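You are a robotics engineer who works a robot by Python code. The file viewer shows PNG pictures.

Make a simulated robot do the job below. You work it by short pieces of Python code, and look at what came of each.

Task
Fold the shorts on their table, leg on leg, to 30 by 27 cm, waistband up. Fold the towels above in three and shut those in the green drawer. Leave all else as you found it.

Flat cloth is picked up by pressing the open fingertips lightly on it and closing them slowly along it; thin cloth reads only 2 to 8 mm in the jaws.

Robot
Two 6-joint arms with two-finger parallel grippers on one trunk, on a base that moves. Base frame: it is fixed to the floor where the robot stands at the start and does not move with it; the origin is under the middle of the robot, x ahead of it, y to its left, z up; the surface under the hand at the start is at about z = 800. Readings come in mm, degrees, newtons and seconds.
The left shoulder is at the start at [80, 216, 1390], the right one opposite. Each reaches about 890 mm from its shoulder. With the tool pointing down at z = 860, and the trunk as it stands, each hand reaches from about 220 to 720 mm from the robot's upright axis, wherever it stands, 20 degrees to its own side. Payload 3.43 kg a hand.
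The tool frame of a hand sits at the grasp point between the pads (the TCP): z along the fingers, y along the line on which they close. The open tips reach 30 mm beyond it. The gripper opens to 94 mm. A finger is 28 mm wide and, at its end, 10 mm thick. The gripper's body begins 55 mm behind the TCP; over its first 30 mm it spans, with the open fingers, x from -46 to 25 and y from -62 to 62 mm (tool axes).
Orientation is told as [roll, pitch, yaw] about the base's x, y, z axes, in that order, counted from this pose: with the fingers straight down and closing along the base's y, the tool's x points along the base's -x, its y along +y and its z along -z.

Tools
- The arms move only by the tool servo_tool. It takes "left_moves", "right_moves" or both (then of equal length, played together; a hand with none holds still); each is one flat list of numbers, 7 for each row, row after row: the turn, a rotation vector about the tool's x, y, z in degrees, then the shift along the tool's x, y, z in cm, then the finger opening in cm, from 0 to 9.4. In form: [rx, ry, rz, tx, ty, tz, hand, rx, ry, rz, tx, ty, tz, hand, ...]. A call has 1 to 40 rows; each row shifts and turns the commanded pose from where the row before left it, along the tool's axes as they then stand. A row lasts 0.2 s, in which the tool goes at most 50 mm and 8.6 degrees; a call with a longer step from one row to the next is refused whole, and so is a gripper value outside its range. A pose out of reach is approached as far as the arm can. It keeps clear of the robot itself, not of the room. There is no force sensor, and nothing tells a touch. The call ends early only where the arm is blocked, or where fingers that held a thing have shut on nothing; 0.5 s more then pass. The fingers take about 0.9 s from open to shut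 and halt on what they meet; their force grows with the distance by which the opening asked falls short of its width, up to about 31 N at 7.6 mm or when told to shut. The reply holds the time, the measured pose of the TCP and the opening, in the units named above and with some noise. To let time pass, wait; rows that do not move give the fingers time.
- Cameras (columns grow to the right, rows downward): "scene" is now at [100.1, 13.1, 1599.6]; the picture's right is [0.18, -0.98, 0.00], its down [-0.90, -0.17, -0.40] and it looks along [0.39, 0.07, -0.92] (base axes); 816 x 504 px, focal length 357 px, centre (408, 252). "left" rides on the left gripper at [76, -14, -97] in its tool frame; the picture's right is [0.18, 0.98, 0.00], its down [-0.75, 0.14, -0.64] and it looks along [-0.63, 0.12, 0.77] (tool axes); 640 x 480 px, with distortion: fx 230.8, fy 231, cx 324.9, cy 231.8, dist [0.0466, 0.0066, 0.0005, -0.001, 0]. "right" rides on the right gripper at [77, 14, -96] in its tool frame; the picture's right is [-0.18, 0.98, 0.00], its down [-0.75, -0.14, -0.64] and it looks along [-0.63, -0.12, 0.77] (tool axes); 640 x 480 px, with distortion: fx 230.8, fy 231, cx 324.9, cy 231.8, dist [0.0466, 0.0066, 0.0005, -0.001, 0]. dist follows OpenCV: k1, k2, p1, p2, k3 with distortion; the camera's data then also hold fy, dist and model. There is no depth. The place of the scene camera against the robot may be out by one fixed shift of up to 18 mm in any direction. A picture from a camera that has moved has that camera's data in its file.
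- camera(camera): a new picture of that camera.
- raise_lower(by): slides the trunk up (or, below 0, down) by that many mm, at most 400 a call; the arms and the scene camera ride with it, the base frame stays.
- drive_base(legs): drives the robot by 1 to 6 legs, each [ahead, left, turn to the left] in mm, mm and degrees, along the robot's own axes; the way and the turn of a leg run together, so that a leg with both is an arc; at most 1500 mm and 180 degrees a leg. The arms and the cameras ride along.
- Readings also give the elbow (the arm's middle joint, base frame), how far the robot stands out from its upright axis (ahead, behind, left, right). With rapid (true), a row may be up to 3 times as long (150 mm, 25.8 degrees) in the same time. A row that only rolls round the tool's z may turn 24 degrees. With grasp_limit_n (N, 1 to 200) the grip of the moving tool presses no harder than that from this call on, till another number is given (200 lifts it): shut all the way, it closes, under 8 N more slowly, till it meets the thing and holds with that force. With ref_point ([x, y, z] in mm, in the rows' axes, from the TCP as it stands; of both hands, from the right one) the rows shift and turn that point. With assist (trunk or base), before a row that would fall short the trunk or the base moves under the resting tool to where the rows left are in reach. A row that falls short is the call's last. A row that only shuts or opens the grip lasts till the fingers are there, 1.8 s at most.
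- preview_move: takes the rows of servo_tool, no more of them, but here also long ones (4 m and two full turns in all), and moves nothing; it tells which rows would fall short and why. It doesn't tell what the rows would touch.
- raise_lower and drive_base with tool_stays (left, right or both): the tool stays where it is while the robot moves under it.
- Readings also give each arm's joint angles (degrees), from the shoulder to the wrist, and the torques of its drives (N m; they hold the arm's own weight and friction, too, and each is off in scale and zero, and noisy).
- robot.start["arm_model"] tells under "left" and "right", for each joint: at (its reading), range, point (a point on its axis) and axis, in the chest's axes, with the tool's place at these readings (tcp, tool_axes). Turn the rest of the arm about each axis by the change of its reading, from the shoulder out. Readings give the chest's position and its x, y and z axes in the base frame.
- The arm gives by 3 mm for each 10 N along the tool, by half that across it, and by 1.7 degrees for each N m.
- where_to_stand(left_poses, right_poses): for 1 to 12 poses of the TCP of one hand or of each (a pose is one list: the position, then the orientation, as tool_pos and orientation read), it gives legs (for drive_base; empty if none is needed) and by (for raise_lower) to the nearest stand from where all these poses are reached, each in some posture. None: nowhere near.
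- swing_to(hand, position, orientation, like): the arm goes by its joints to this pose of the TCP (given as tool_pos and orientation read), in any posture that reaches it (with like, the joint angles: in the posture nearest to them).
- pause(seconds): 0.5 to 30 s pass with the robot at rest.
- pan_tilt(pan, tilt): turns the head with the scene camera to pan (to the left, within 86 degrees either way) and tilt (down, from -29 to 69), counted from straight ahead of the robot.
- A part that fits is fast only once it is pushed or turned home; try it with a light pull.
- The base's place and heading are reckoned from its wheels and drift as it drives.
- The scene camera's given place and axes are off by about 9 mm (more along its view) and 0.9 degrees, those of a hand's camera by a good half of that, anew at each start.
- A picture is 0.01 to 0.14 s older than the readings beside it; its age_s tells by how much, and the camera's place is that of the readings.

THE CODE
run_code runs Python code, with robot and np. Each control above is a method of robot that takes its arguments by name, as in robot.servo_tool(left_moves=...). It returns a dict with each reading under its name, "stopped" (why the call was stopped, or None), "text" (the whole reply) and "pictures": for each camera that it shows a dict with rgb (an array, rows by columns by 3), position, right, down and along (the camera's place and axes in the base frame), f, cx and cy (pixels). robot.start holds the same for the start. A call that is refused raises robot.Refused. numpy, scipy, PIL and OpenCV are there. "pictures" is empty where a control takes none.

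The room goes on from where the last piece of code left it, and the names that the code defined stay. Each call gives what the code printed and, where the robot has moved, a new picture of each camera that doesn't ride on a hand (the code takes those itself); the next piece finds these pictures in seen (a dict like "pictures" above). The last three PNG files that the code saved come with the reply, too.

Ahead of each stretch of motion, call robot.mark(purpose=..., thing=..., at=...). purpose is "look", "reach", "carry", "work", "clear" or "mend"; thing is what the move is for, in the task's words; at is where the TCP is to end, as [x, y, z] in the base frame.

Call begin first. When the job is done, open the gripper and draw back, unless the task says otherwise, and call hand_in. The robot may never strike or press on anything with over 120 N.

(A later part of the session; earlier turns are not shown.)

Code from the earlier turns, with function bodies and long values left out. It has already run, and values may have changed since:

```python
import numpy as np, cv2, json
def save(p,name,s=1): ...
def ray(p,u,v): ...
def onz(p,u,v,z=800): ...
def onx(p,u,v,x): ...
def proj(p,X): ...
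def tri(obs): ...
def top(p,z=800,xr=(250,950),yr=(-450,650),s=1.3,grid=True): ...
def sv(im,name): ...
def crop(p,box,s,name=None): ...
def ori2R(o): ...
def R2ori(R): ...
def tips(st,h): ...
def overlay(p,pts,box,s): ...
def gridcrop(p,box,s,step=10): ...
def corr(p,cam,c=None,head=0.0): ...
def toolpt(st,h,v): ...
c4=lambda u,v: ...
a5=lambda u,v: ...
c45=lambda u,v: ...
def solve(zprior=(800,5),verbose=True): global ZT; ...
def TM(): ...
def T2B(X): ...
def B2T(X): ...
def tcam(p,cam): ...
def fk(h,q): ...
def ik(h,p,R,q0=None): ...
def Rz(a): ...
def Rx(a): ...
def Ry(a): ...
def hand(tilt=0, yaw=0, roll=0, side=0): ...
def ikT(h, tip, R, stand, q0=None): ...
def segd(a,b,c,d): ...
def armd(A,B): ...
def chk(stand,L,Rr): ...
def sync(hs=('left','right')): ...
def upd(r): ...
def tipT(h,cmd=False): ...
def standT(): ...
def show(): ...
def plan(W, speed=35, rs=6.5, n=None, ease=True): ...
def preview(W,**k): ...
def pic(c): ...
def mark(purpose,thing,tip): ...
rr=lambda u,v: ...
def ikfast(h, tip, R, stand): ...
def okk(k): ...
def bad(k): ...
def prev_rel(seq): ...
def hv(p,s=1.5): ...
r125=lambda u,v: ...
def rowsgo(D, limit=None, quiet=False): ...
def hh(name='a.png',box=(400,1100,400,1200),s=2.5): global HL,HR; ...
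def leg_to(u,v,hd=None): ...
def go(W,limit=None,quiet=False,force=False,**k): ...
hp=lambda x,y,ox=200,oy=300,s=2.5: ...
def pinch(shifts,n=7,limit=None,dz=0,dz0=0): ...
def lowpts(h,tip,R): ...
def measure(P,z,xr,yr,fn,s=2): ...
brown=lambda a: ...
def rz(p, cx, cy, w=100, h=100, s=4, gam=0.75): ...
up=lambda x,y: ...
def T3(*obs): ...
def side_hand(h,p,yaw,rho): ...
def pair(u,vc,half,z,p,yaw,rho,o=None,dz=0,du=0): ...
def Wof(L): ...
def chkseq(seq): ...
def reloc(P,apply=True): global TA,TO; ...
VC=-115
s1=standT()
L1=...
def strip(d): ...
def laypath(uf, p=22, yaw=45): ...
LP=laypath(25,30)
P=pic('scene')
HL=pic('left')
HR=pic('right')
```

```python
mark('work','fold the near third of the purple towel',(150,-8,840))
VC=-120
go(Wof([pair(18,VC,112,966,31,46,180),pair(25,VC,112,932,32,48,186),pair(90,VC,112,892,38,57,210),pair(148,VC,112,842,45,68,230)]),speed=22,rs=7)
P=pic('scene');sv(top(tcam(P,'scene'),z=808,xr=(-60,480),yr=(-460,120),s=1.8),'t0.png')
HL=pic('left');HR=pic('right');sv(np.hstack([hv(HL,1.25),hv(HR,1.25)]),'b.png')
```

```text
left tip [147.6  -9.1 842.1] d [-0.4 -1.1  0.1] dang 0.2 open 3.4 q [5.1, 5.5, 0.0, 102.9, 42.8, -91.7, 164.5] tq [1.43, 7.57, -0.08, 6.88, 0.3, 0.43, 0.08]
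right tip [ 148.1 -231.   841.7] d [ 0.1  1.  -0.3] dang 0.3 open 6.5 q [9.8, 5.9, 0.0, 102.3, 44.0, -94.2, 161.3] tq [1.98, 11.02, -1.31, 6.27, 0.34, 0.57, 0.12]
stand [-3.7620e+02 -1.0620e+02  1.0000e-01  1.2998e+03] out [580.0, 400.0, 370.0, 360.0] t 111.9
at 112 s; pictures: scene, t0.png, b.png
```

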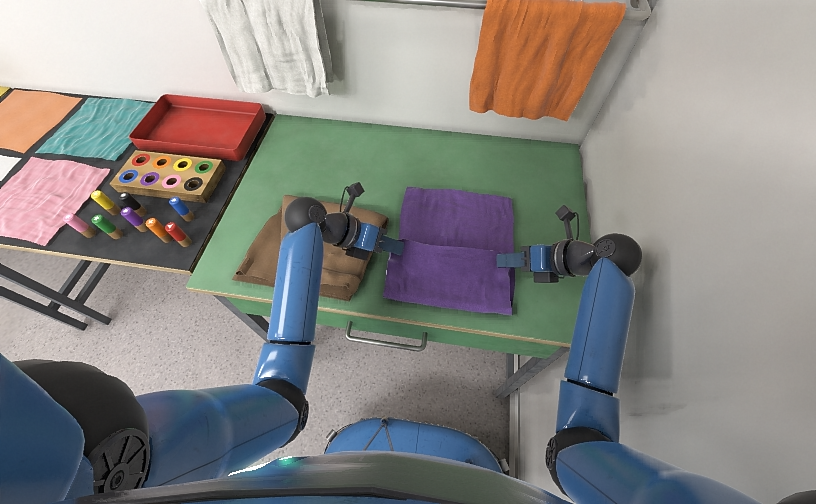

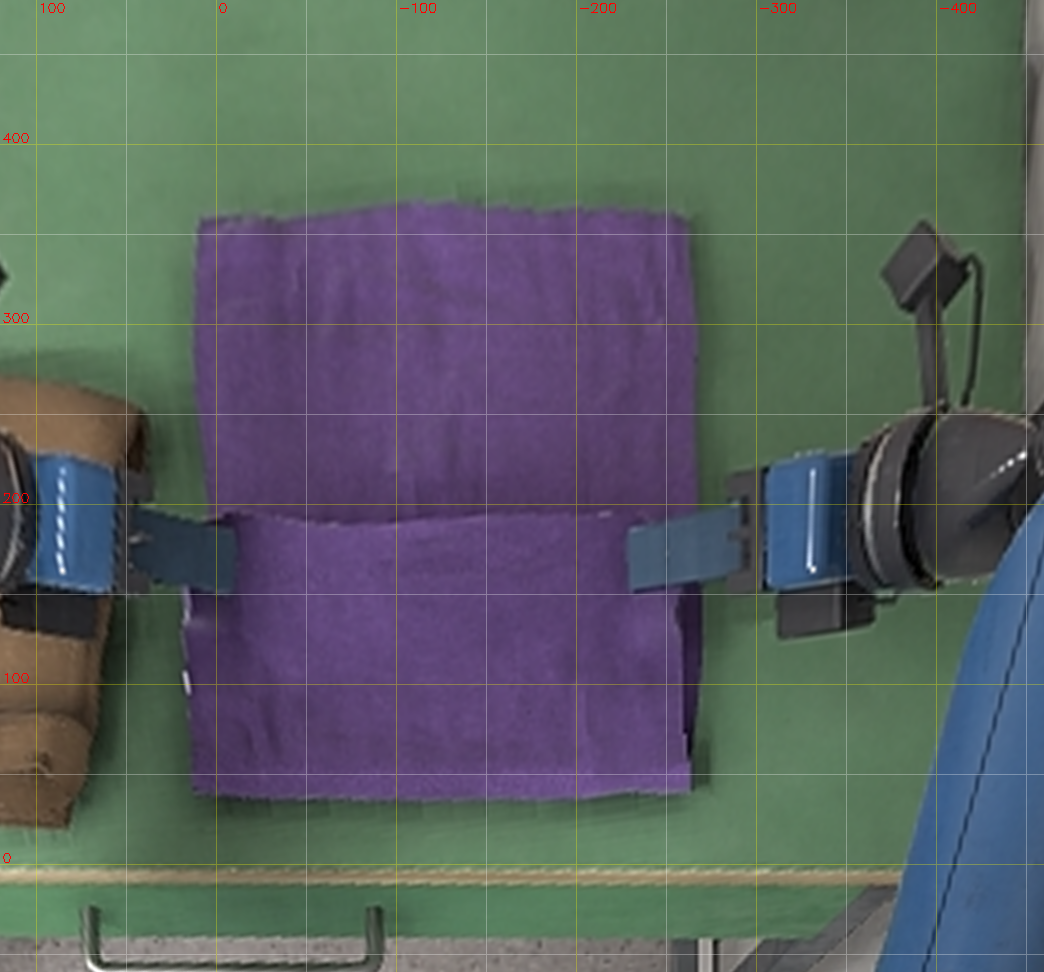

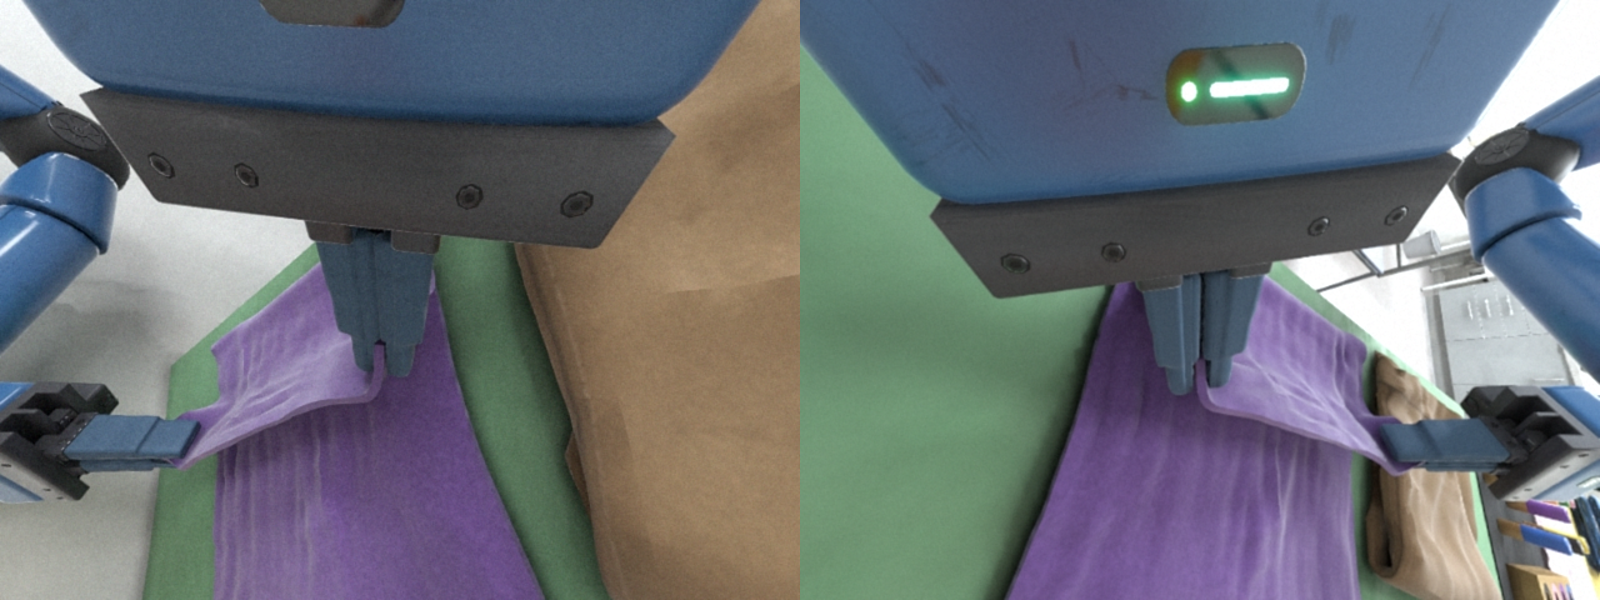

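```python
go(Wof([pair(154,VC,111,829,48,70,232)]),speed=15,quiet=True)
mark('clear','purple towel',(150,25,865))
rowsgo({h:[(tipT(h,True)[0],None,2.2)] for h in('left','right')},quiet=True)
def corner_hand(h,yaw=65,p=55,lean=5,rho=180):
    s=1 if h=='left' else -1
    return hand(90-p,-s*yaw,side=-s*lean)@Rz(-s*rho)
E={'left':(360,10),'right':(363,-262)}
W={}
for h,s in(('left',1),('right',-1)):
    t,R=tipT(h,True)
    W[h]=[(t-45*R[:,2],R,2.2),((240,VC+s*135,875),side_hand(h,52,68,205),3.5),((E[h][0]-16,E[h][1]-s*28,842),corner_hand(h),4.2)]
mark('reach','far corners of the purple towel',(345,-18,842))
go(W,speed=28)
HL=pic('left');HR=pic('right');sv(np.hstack([hv(HL,1.25),hv(HR,1.25)]),'b.png')
P=pic('scene');sv(top(tcam(P,'scene'),z=808,xr=(-60,480),yr=(-460,120),s=1.8),'t0.png')
a=top(tcam(HL,'left'),z=804,xr=(250,450),yr=(-120,80),s=3.8);b=top(tcam(HR,'right'),z=804,xr=(250,450),yr=(-340,-140),s=3.8);sv(np.hstack([a,b]),'a.png')
```

```text
left tip [344.5 -17.9 842.9] d [0.5 0.1 0.9] dang 0.3 open 41.2 q [0.0, 45.2, 0.0, 44.9, 34.2, -80.1, 113.1] tq [0.64, 17.95, 0.01, 6.72, 0.68, 0.11, 0.03]
right tip [ 347.5 -233.7  842. ] d [0.5 0.3 0. ] dang 0.3 open 41.5 q [4.2, 46.1, 0.0, 43.0, 34.8, -81.4, 109.6] tq [0.42, 21.7, -1.33, 6.68, 0.68, 0.21, 0.15]
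stand [-3.7620e+02 -1.0620e+02  1.0000e-01  1.2998e+03] out [770.0, 400.0, 370.0, 360.0] t 117.0
at 117 s; pictures: scene, b.png, t0.png, a.png
```

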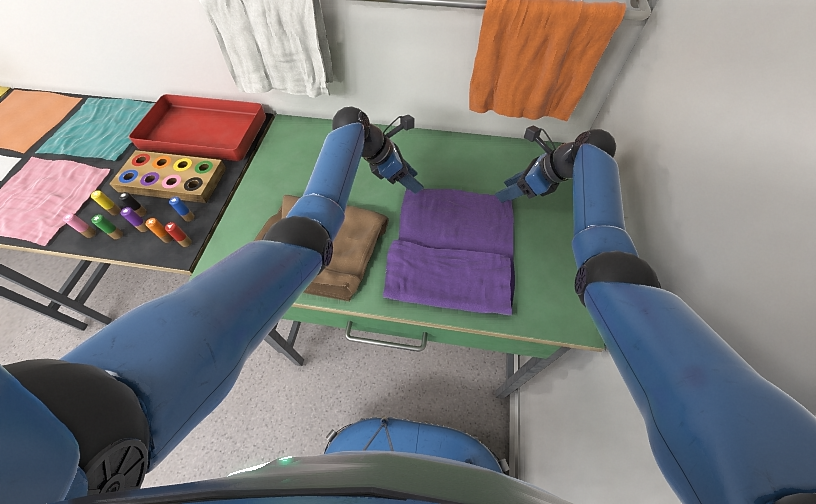

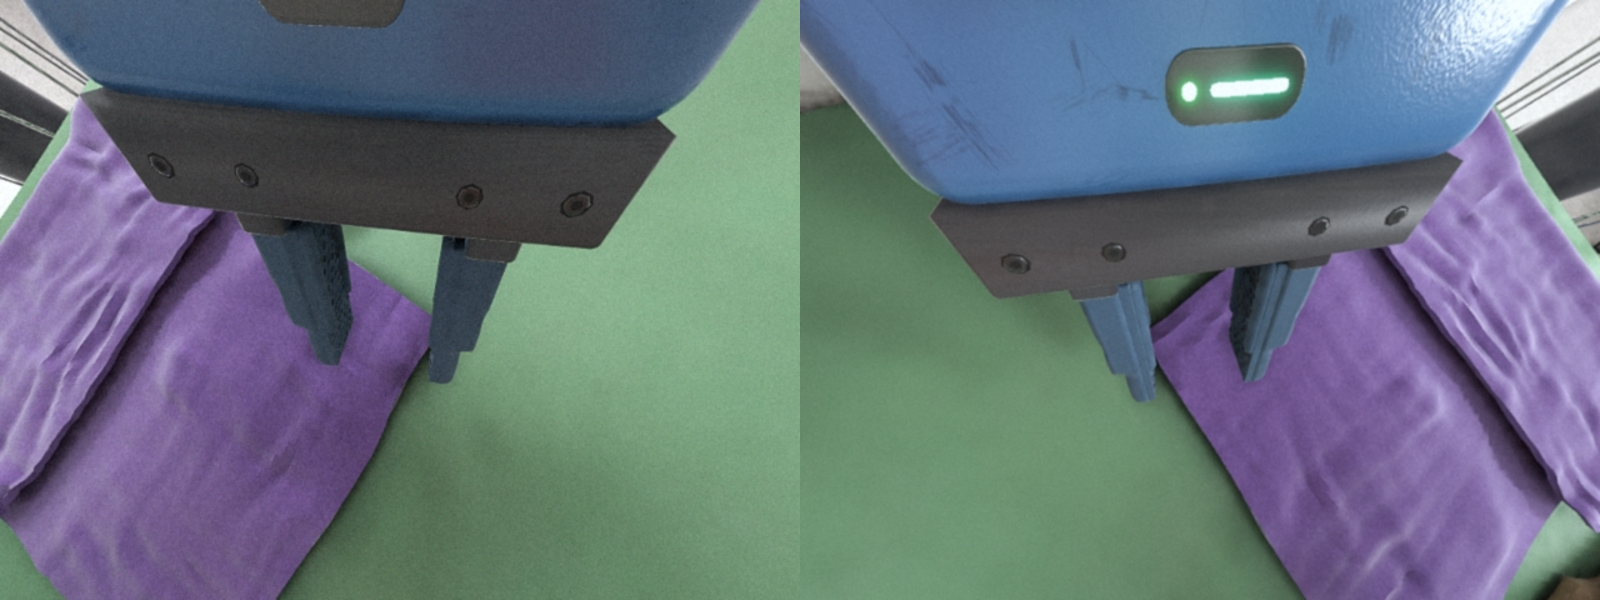

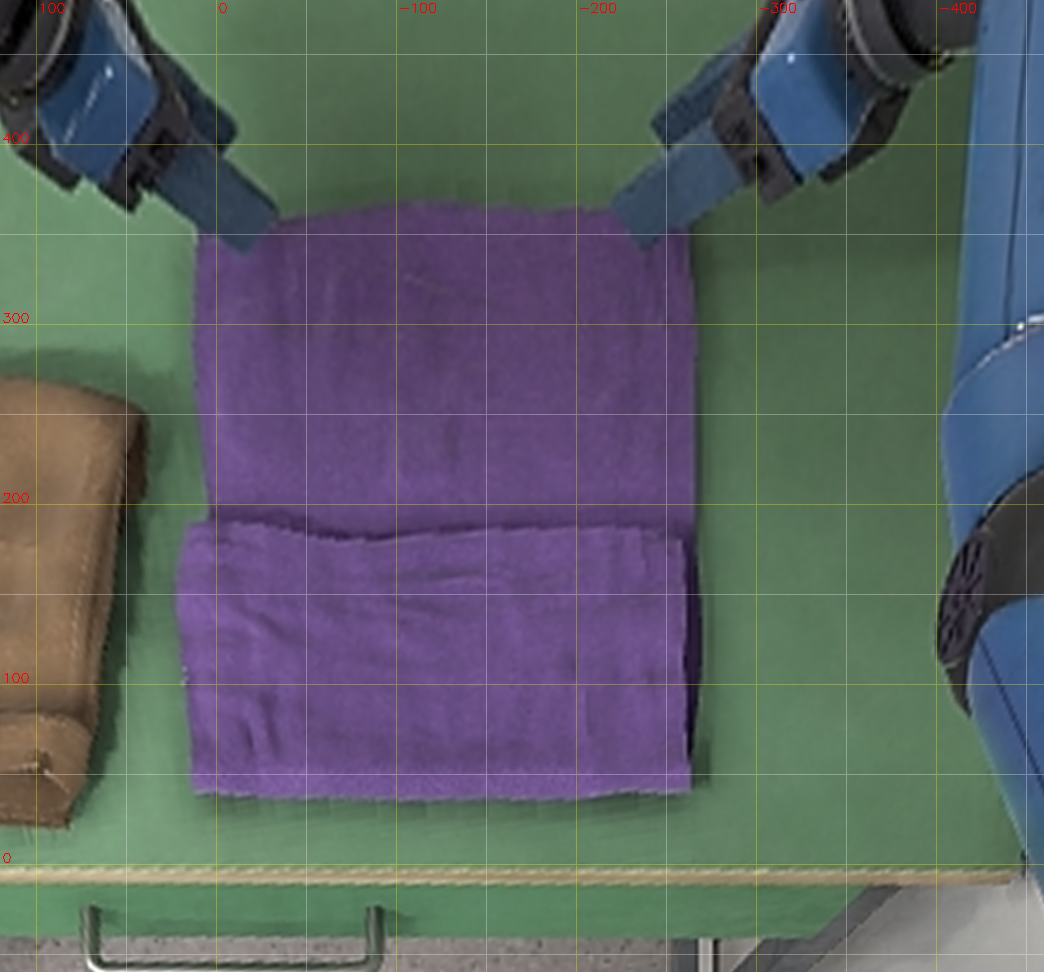

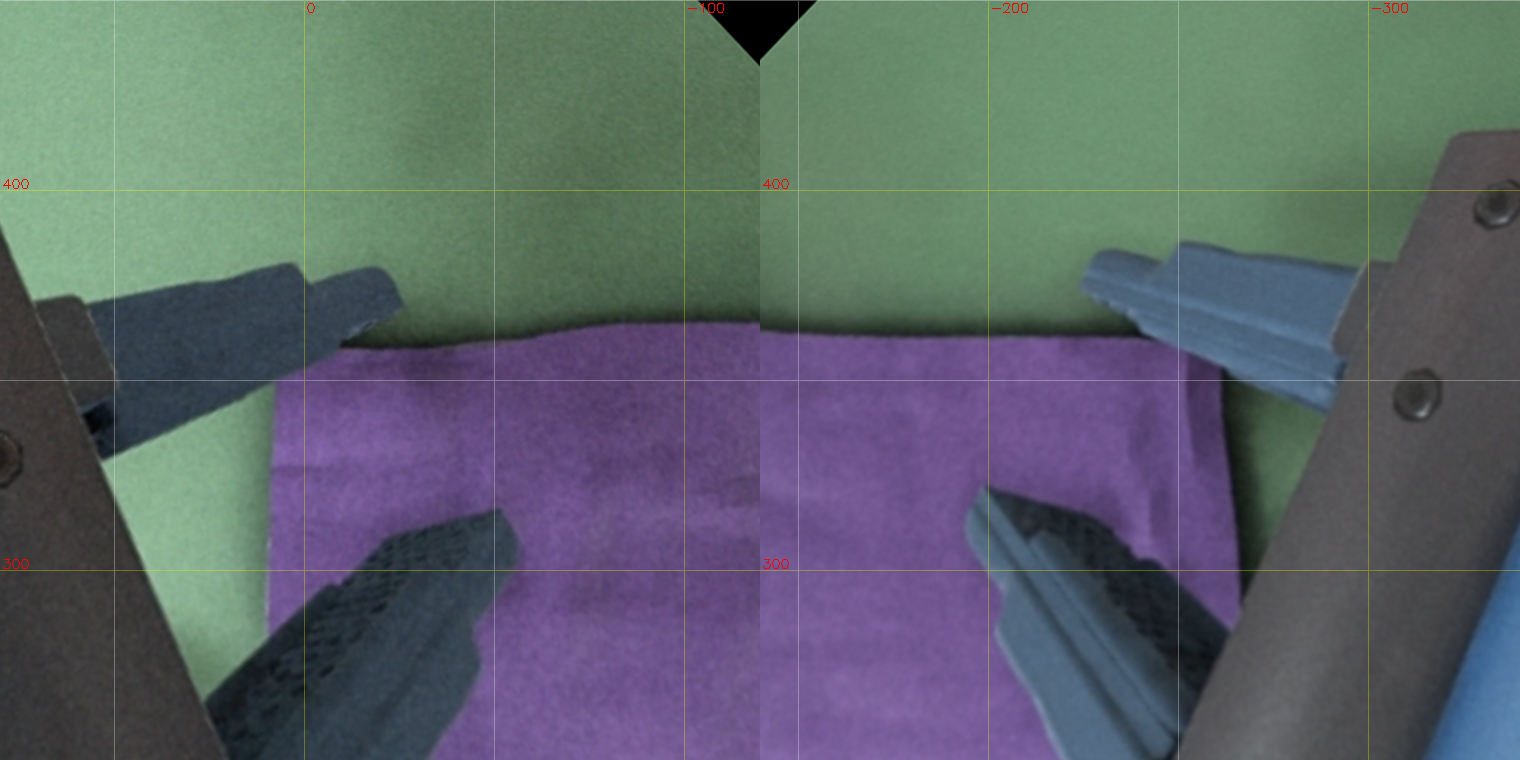

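```python
mark('reach','far corners of the purple towel',(348,-24,811))
go({'left':[((348,-24,811),None,4.2)],'right':[((351,-230,811),None,4.2)]},speed=14)
hh('b.png',box=(300,1200,400,1200))
pinch({'left':(-0.906*13,-0.423*13,0),'right':(-0.906*13,0.423*13,0)},n=5,dz0=-0.5,dz=0)
hh(box=(300,1200,400,1200))
```

```text
left tip [347.5 -24.1 811.7] d [-0.5 -0.1  0.7] dang 0.3 open 41.2 q [-0.6, 48.4, 0.0, 33.1, 35.4, -72.7, 108.7] tq [0.22, 18.16, -0.08, 6.57, 0.69, 0.02, 0.04]
right tip [ 351.1 -229.6  811. ] d [ 0.1  0.4 -0. ] dang 0.2 open 41.5 q [3.8, 49.7, 0.0, 30.3, 35.9, -73.6, 104.6] tq [1.29, 22.97, -1.46, 5.8, 0.79, 0.19, 0.09]
stand [-3.7620e+02 -1.0620e+02  1.0000e-01  1.2998e+03] out [770.0, 400.0, 370.0, 360.0] t 118.3
left tip [335.8 -29.3 811.5] d [-0.4  0.2  1. ] dang 0.3 open 5.9 q [-1.1, 44.2, 0.0, 41.2, 34.7, -75.5, 111.5] tq [0.46, 17.18, -0.01, 5.45, 0.61, 0.05, -0.04]
right tip [ 339.3 -224.1  811.2] d [0.1 0.4 0.7] dang 0.3 open 5.0 q [3.4, 44.9, 0.0, 39.7, 35.2, -77.1, 107.7] tq [1.0, 21.42, -1.42, 5.52, 0.63, 0.1, 0.1]
stand [-3.7620e+02 -1.0620e+02  1.0000e-01  1.2998e+03] out [760.0, 400.0, 370.0, 360.0] t 120.1
at 120 s; pictures: scene, b.png, a.png
```

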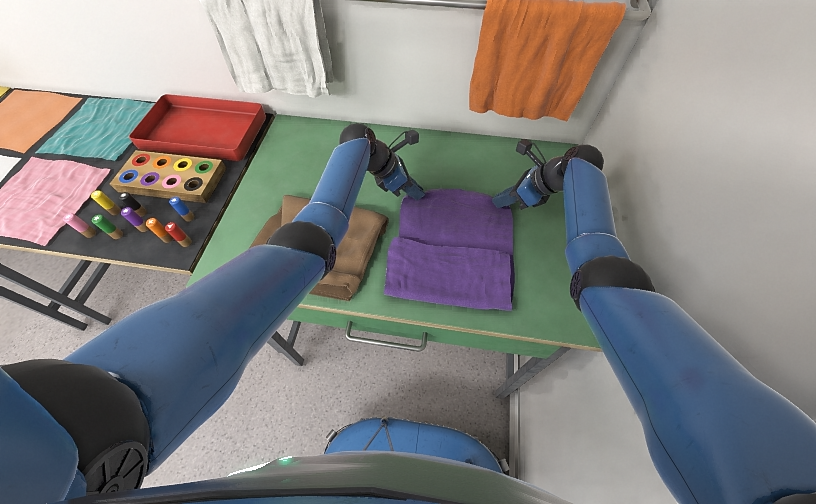

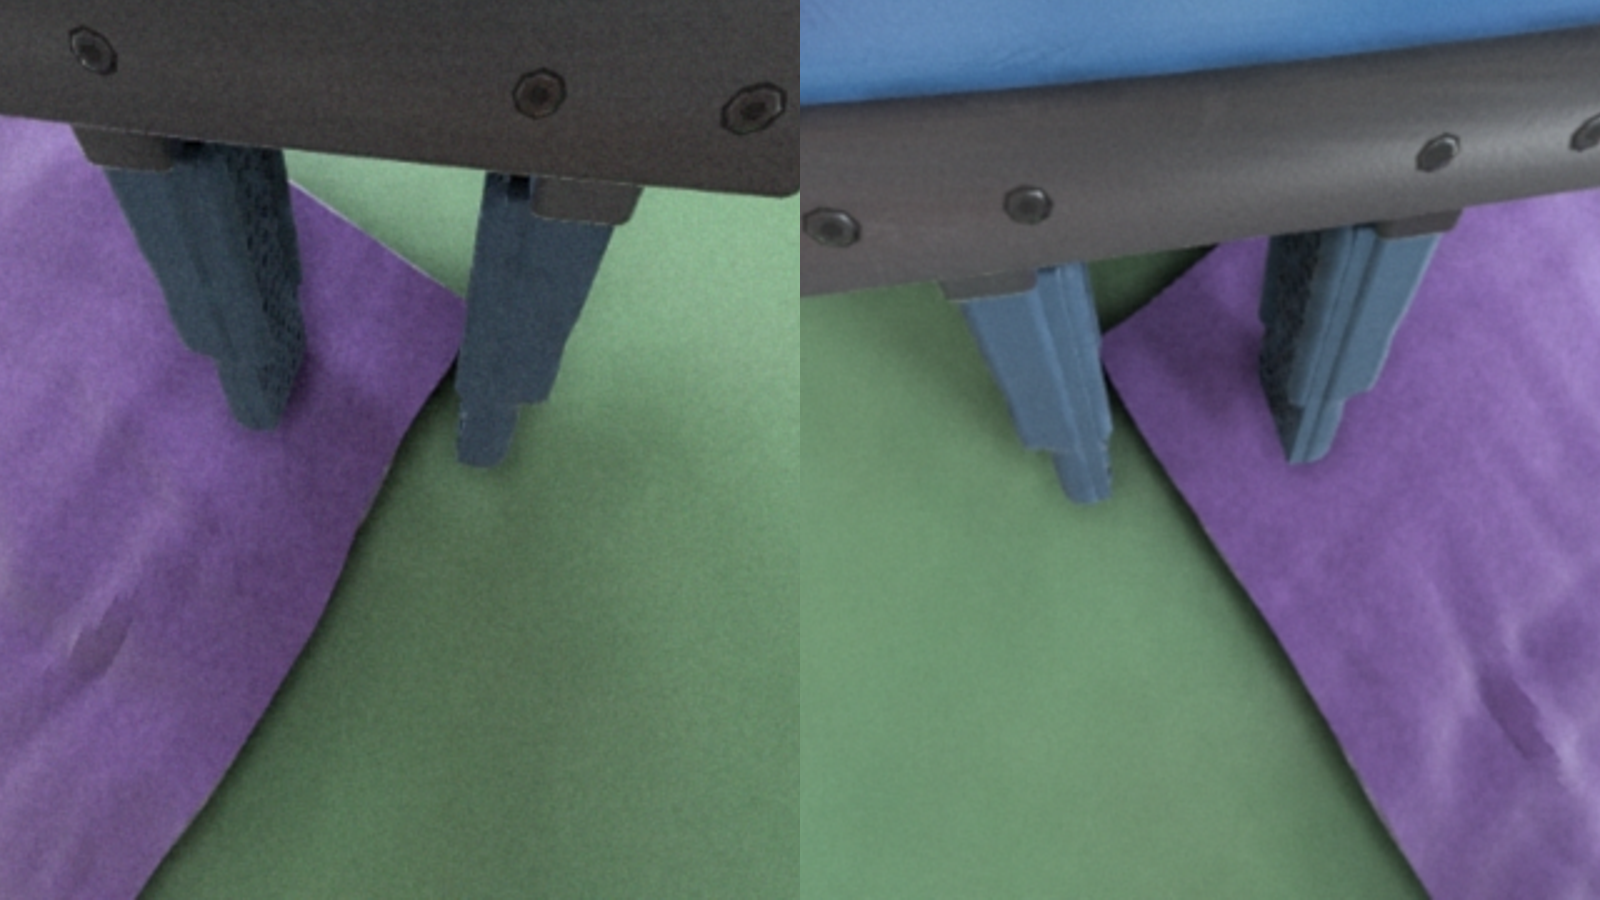

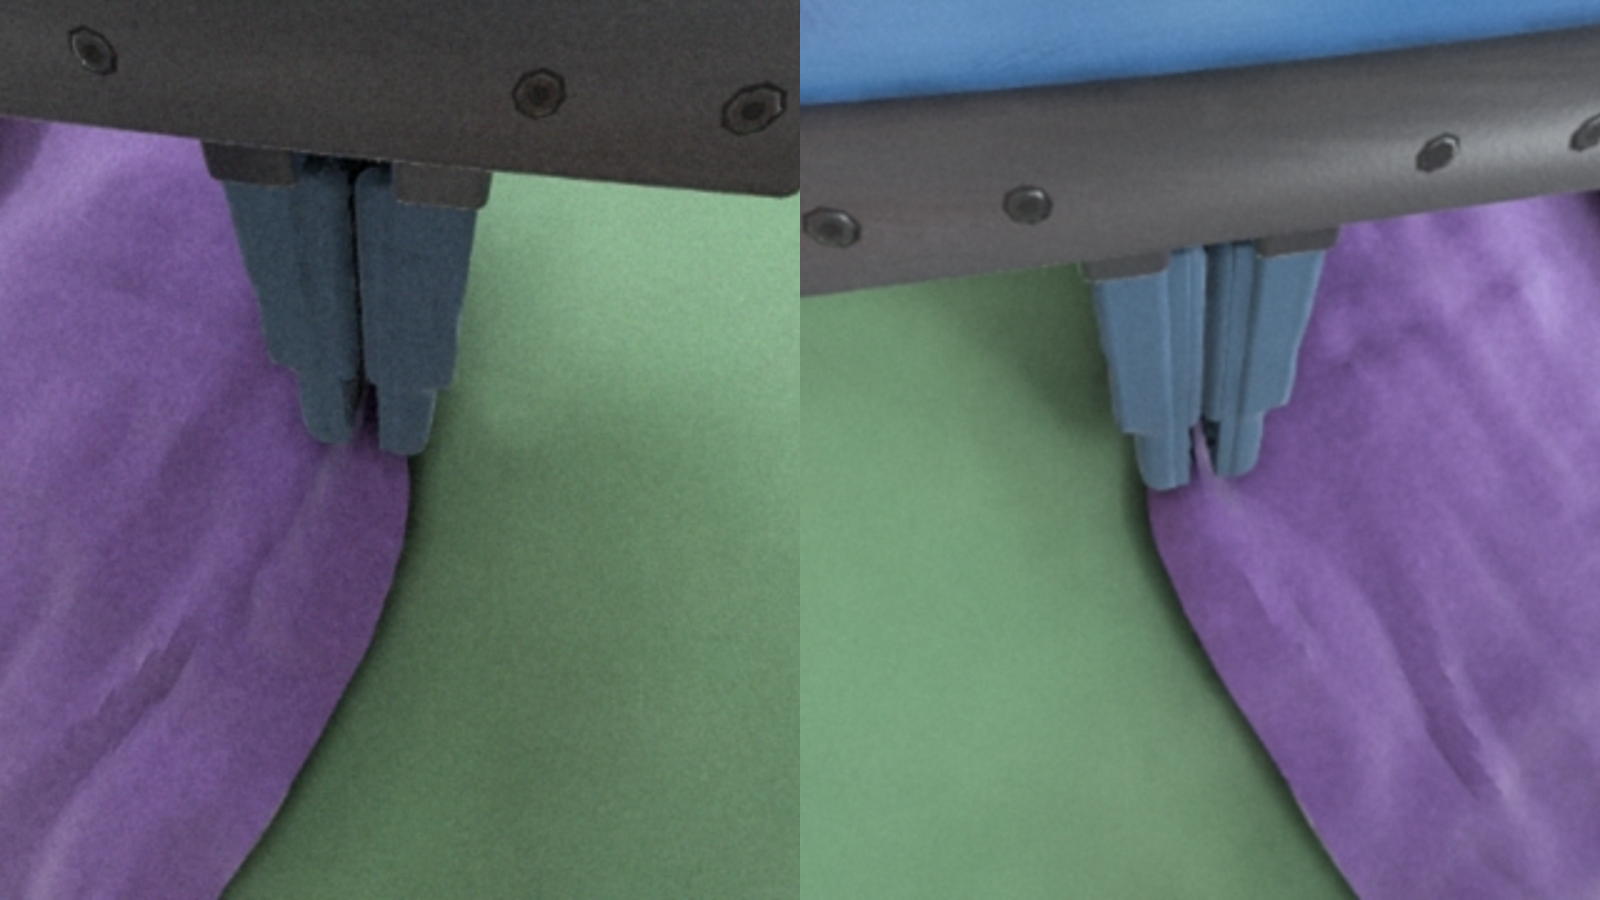

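```python
mark('work','fold the far third of the purple towel',(108,-27,848))
def fold2(pts,vl,vr,du=(0,0)):
    return {h:[((u+d,v,z),Ry(-ph)@corner_hand(h),None) for u,z,ph in pts] for h,v,d in(('left',vl,du[0]),('right',vr,du[1]))}
print(lowpts('left',(85,-27,833),Ry(-38)@corner_hand('left')))
go(fold2([(305,860,8),(235,905,20),(155,888,32),(110,850,38)],-27,-226,(-1,1)),speed=22,rs=7)
P=pic('scene');sv(top(tcam(P,'scene'),z=812,xr=(-60,380),yr=(-400,120),s=2),'t0.png')
HL=pic('left');HR=pic('right');sv(np.hstack([hv(HL,1.25),hv(HR,1.25)]),'b.png')
```

```text
{'cam': [11.0, -6.0, 960.0], 'b1': [-18.0, -24.0, 865.0], 'b2': [77.0, 28.0, 926.0], 'b3': [-15.0, 27.0, 816.0], 'b4': [80.0, 79.0, 877.0], 'wr': [-66.0, 102.0, 958.0]}
left tip [107.9 -26.9 850.2] d [-1.1  0.1  0.2] dang 0.2 open 5.6 q [-2.0, -15.9, 0.0, 118.6, 38.5, -58.1, 98.9] tq [0.1, 2.42, -0.13, 7.38, 0.58, 0.66, -0.01]
right tip [ 110.4 -225.2  850.6] d [-0.6  0.8  0.6] dang 0.2 open 4.7 q [7.7, -15.2, 0.0, 118.2, 44.5, -64.5, 91.1] tq [1.09, 5.56, -1.49, 6.73, 0.66, 0.68, 0.18]
stand [-3.7620e+02 -1.0620e+02  1.0000e-01  1.2998e+03] out [500.0, 400.0, 370.0, 360.0] t 123.6
at 124 s; pictures: scene, t0.png, b.png
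```

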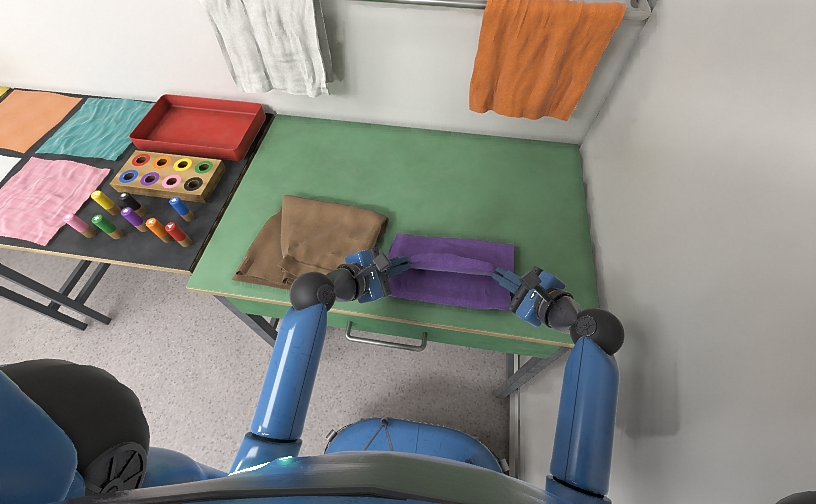

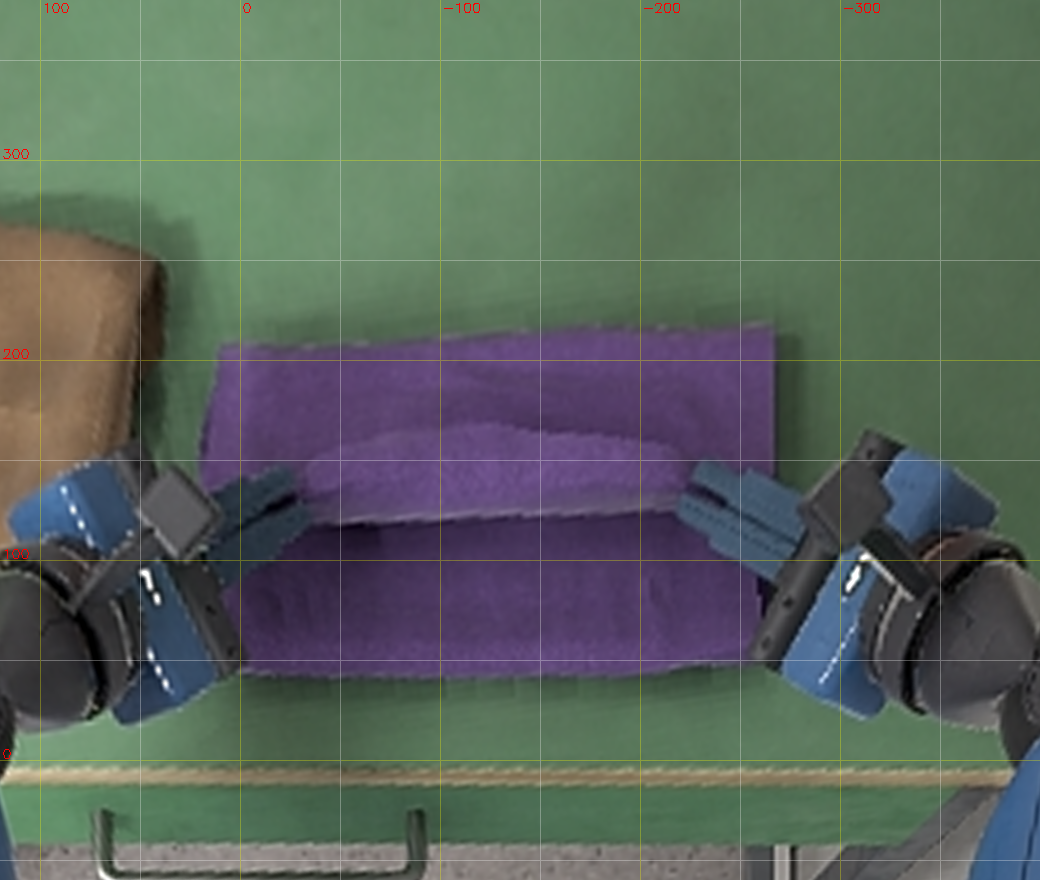

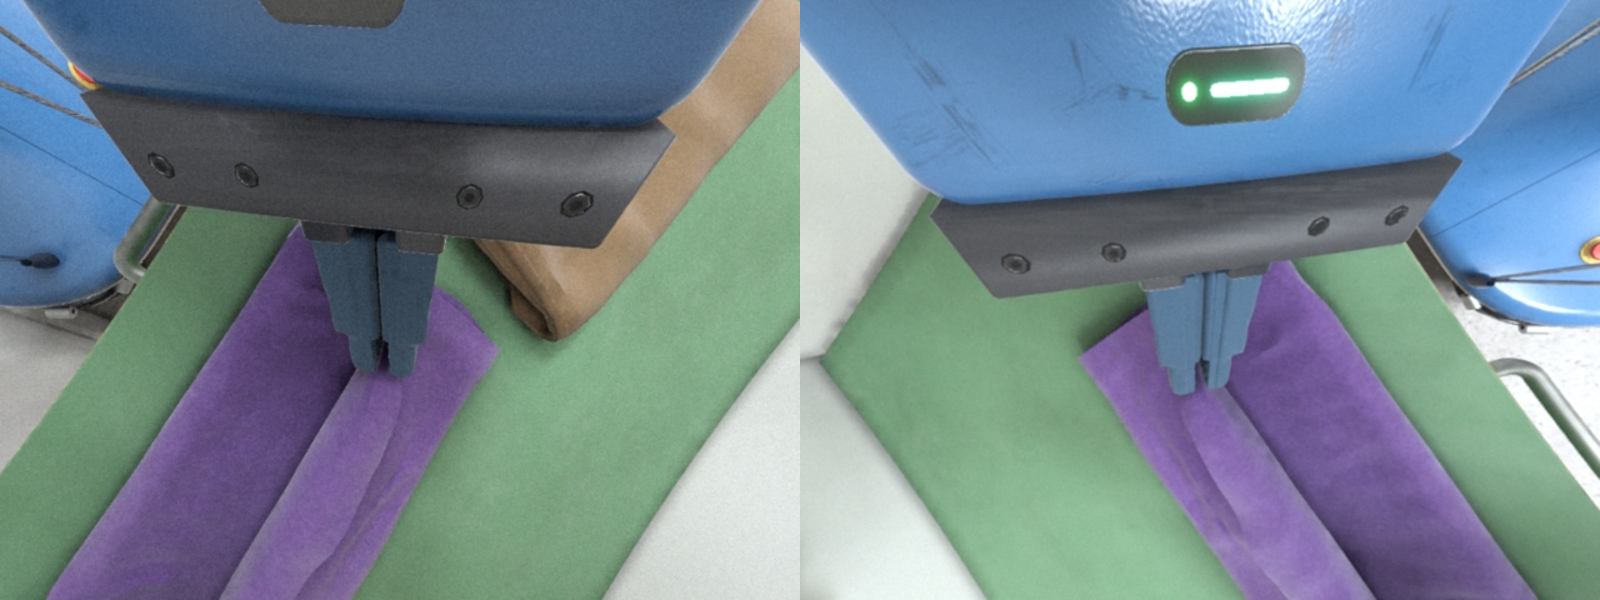

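```python
mark('work','fold the far third of the purple towel',(84,-27,833))
go({'left':[((84,-26,833),None,None)],'right':[((84,-227,833),None,None)]},speed=14,quiet=True)
mark('clear','purple towel',(30,5,865))
def release2(vs=(1,-1)):
    D={}
    for h,s in zip(('left','right'),vs):
        t,R=tipT(h,True)
        D[h]=[(t+[a,s*b,c],None,2.2) for a,b,c in[(0,0,2),(0,0,5),(-2,0,5),(-12,2,4),(-26,6,3),(-40,12,5),(-50,22,16),(-54,34,32)]]
    return rowsgo(D)
release2()
P=pic('scene');sv(top(tcam(P,'scene'),z=812,xr=(-60,380),yr=(-400,120),s=2),'t0.png')
HL=pic('left');HR=pic('right');sv(np.hstack([hv(HL,1.25),hv(HR,1.25)]),'b.png')
```

```text
left tip [ 28.7   7.5 865.6] d [-1.3 -0.5  0.6] dang 0.1 open 21.7 q [8.5, -28.7, 0.0, 130.1, 45.4, -64.0, 89.3] tq [-0.04, -1.87, 0.04, 6.9, 0.89, 0.63, 0.06]
right tip [  32.1 -254.2  856. ] d [ 2.1  6.8 -9. ] dang 0.2 open 21.7 q [19.7, -26.8, 0.0, 127.3, 50.9, -71.4, 80.7] tq [0.29, 0.46, -1.39, 6.93, 0.88, 0.4, 0.17]
stand [-3.7620e+02 -1.0620e+02  1.0000e-01  1.2998e+03] out [430.0, 400.0, 370.0, 360.0] t 126.9
at 127 s; pictures: scene, t0.png, b.png
```

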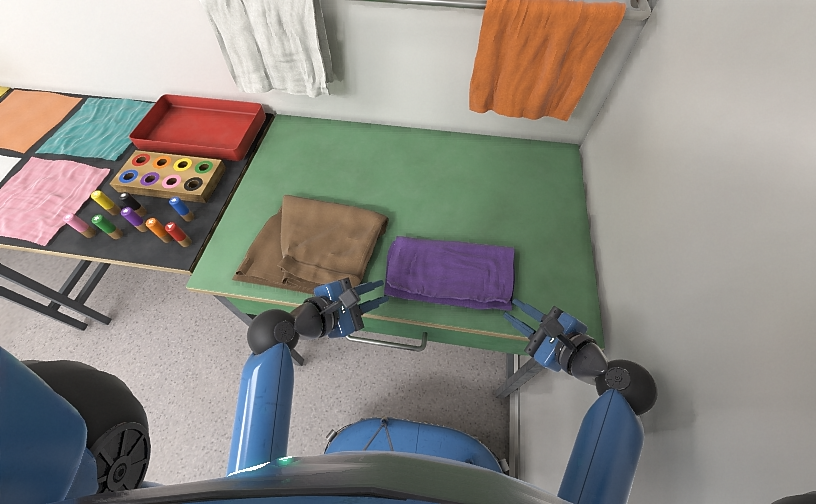

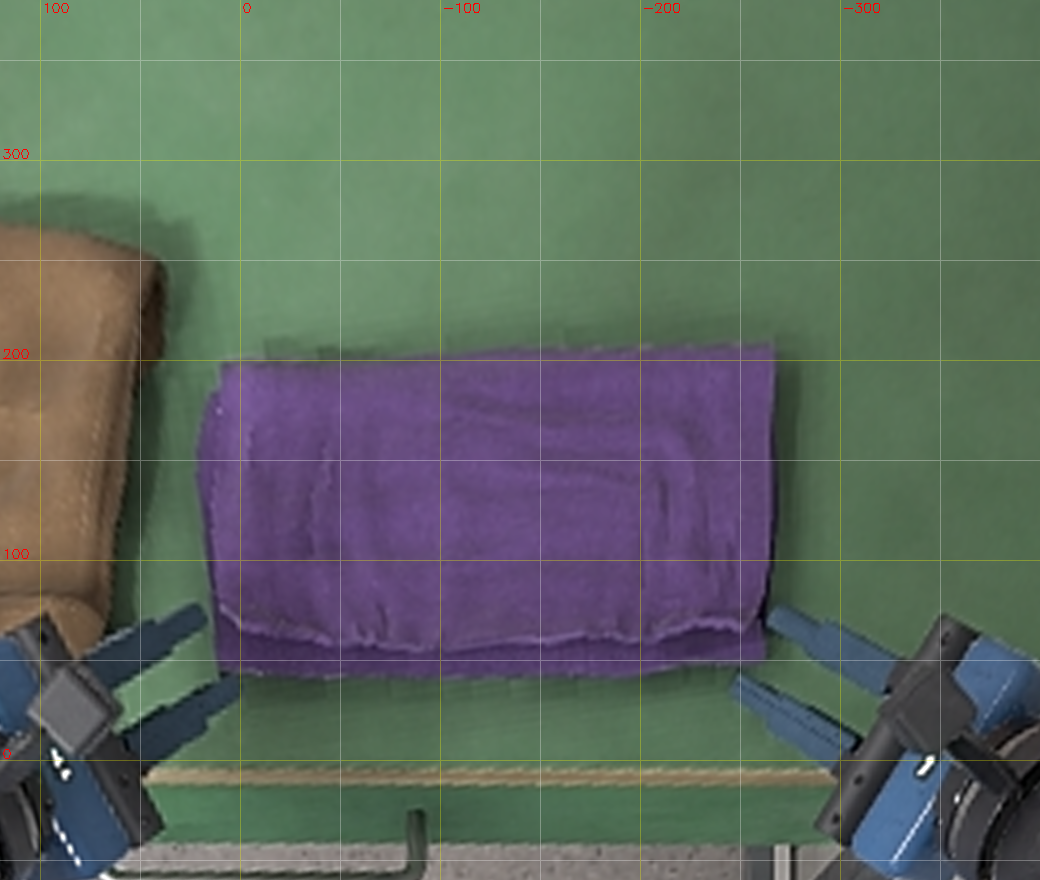

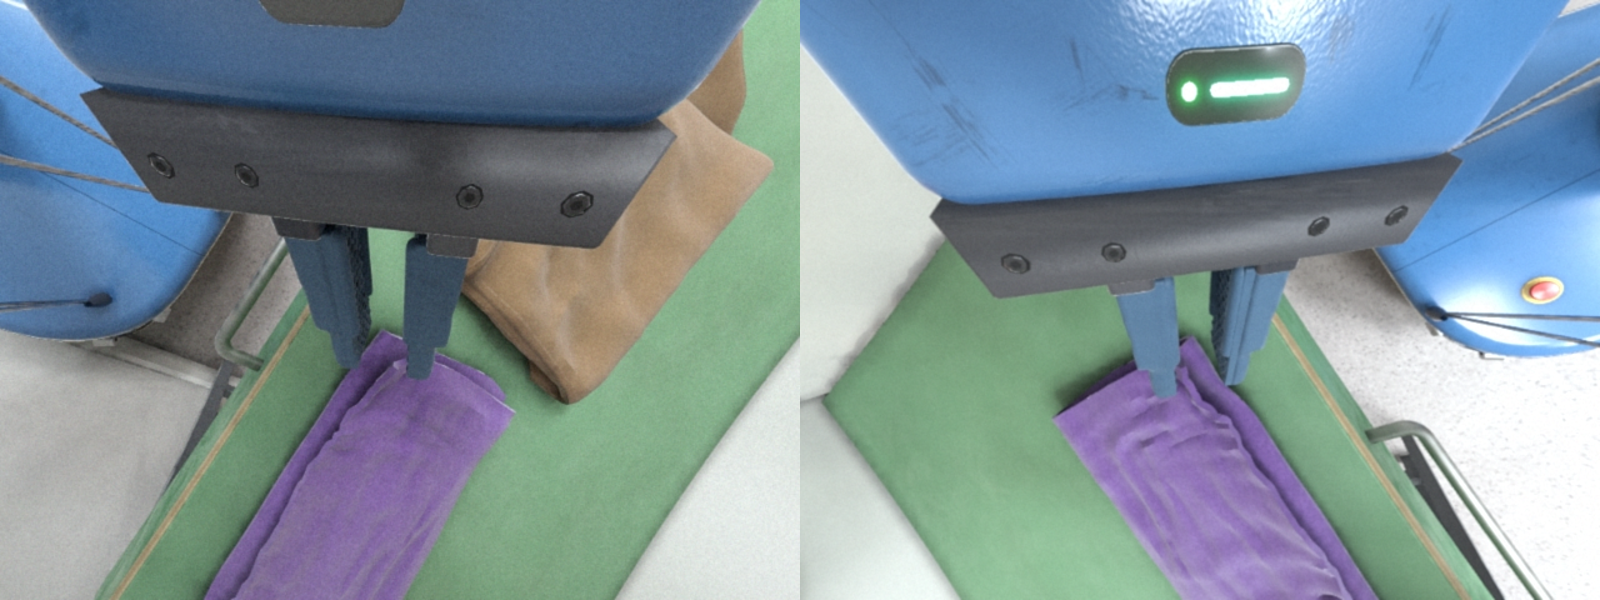

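```python
sync()
l,r_,Q=tcam(HL,'left'),tcam(HR,'right'),tcam(P,'scene')
sv(np.hstack([rz(HL,170,250,w=140,h=140,s=5.5),rz(HR,520,390,w=140,h=140,s=5.5)]),'a.png')
sv(gridcrop(P,(200,285,580,400),4.2),'b.png')
sv(np.hstack([hv(HL,2)[200:700,:640],hv(HR,2)[200:700,640:]]),'c.png')
```

```text
at 127 s; pictures: a.png, b.png, c.png
```

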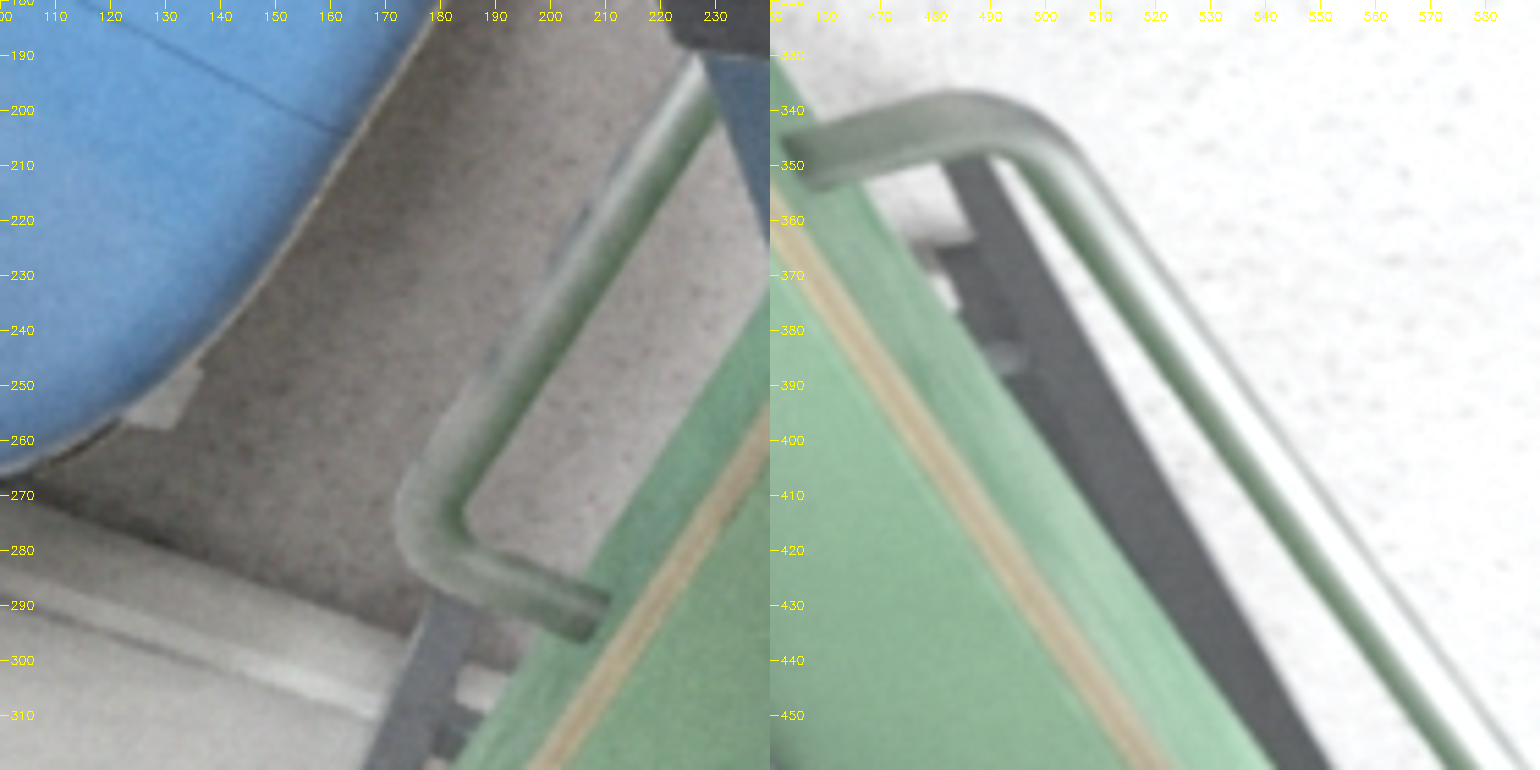

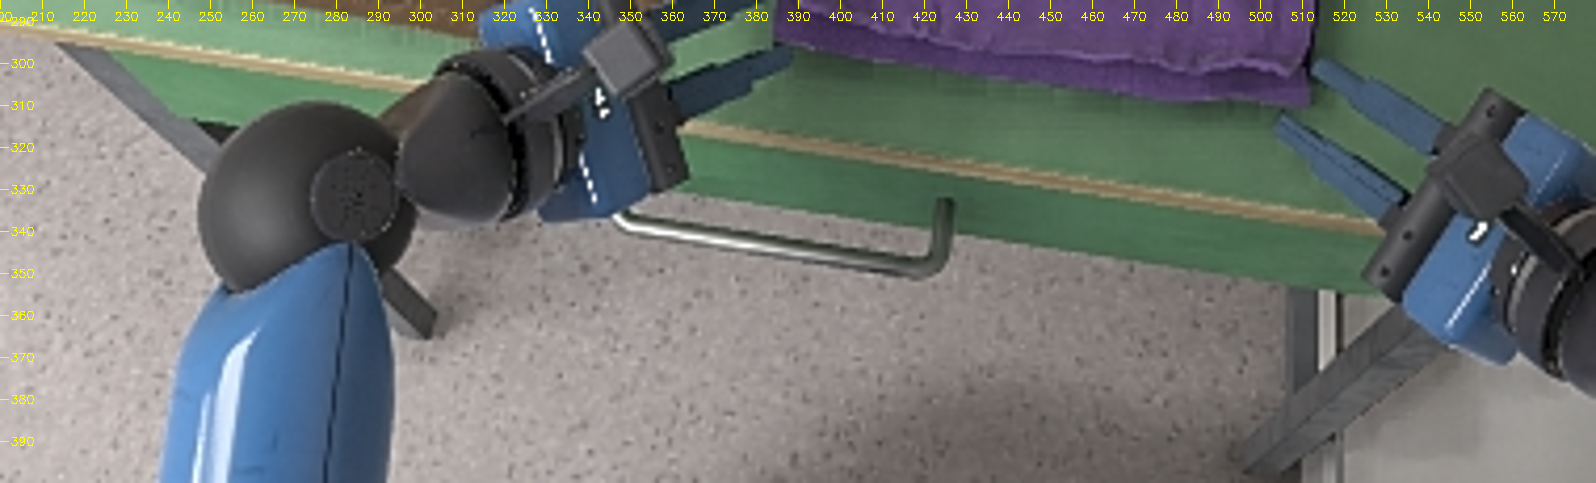

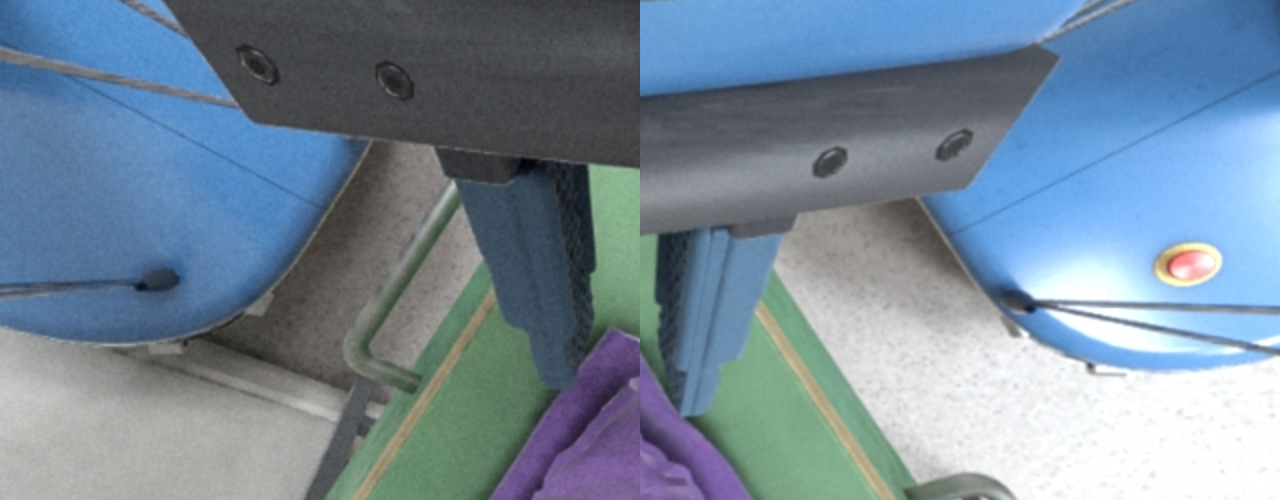

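```python
print('mount');M=T3((l,208,292),(r_,455,349.5),(Q,425.2,333))
print('corner');C=T3((l,173,281),(r_,491,339),(Q,424,350.3))
print('bar',[onz(Q,u,v,C[2]).round(1) for u,v in[(352,338.3),(385,343.4),(417,349)]],[onz(l,*up(u,v),C[2]).round(1) for u,v in[(226,196),(200,236)]],[onz(r_,*up(u,v),C[2]).round(1) for u,v in[(520,378),(575,452)]])
print('panel bottom',[onx(Q,u,v,M[0]).round() for u,v in[(380,332),(460,344),(520,354),(240,313)]],onx(Q,221,298,M[0]).round())
def plane(p,a,b):
    o,d1=ray(p,*a);_,d2=ray(p,*b);n=np.cross(d1,d2);return o,n/np.linalg.norm(n)
c2=lambda x,y:up(x/2,(y+200)/2)
foot=T3((Q,384,421.5),(r_,1018/2,(302+200)/2))
sv(gridcrop(P,(340,410,440,460),10),'b.png')
st=standT()
for a,b in [(((1040,303),(1280,312)),((384,422),(391,449))),(((1040,305),(1280,350)),((384,422),(365,449)))]:
    o1,n1=plane(r_,c2(*a[0]),c2(*a[1]));o2,n2=plane(Q,*b);d=np.cross(n1,n2);d/=d[2]
    print([(foot+d*(z-foot[2])-[st[0],st[1],0]).round() for z in(298,640,720,790,1000)])
```

```text
mount
[  8.4 -90.1 707.9] [[-0.5, 0.9], [-1.1, -0.1], [0.7, -0.4]]
corner
[-30.3 -92.4 709.3] [[-0.1, 1.6], [-2.4, 1.0], [0.7, -1.4]]
bar [array([-31.2,  77.4, 709.3]), array([-3.150e+01, -4.000e-01,  7.093e+02]), array([-33.2, -75. , 709.3])] [array([-31.5,  16.5, 709.3]), array([-31.6, -36.1, 709.3])] [array([-28.9, -44.4, 709.3]), array([-29.8,  39.2, 709.3])]
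panel bottom [array([  8.,  22., 662.]), array([   8., -176.,  661.]), array([   8., -322.,  653.]), array([  8., 394., 647.])] [  8. 401. 740.]
[-153.3    6.3  265.1] [[0.0, 0.1], [0.0, -0.1]]
[array([216., 108., 298.]), array([139.,  57., 640.]), array([120.,  46., 720.]), array([105.,  35., 790.]), array([  57.,    4., 1000.])]
[array([215., 113., 298.]), array([130., 115., 640.]), array([110., 116., 720.]), array([ 93., 116., 790.]), array([  41.,  118., 1000.])]
at 127 s; pictures: b.png
```

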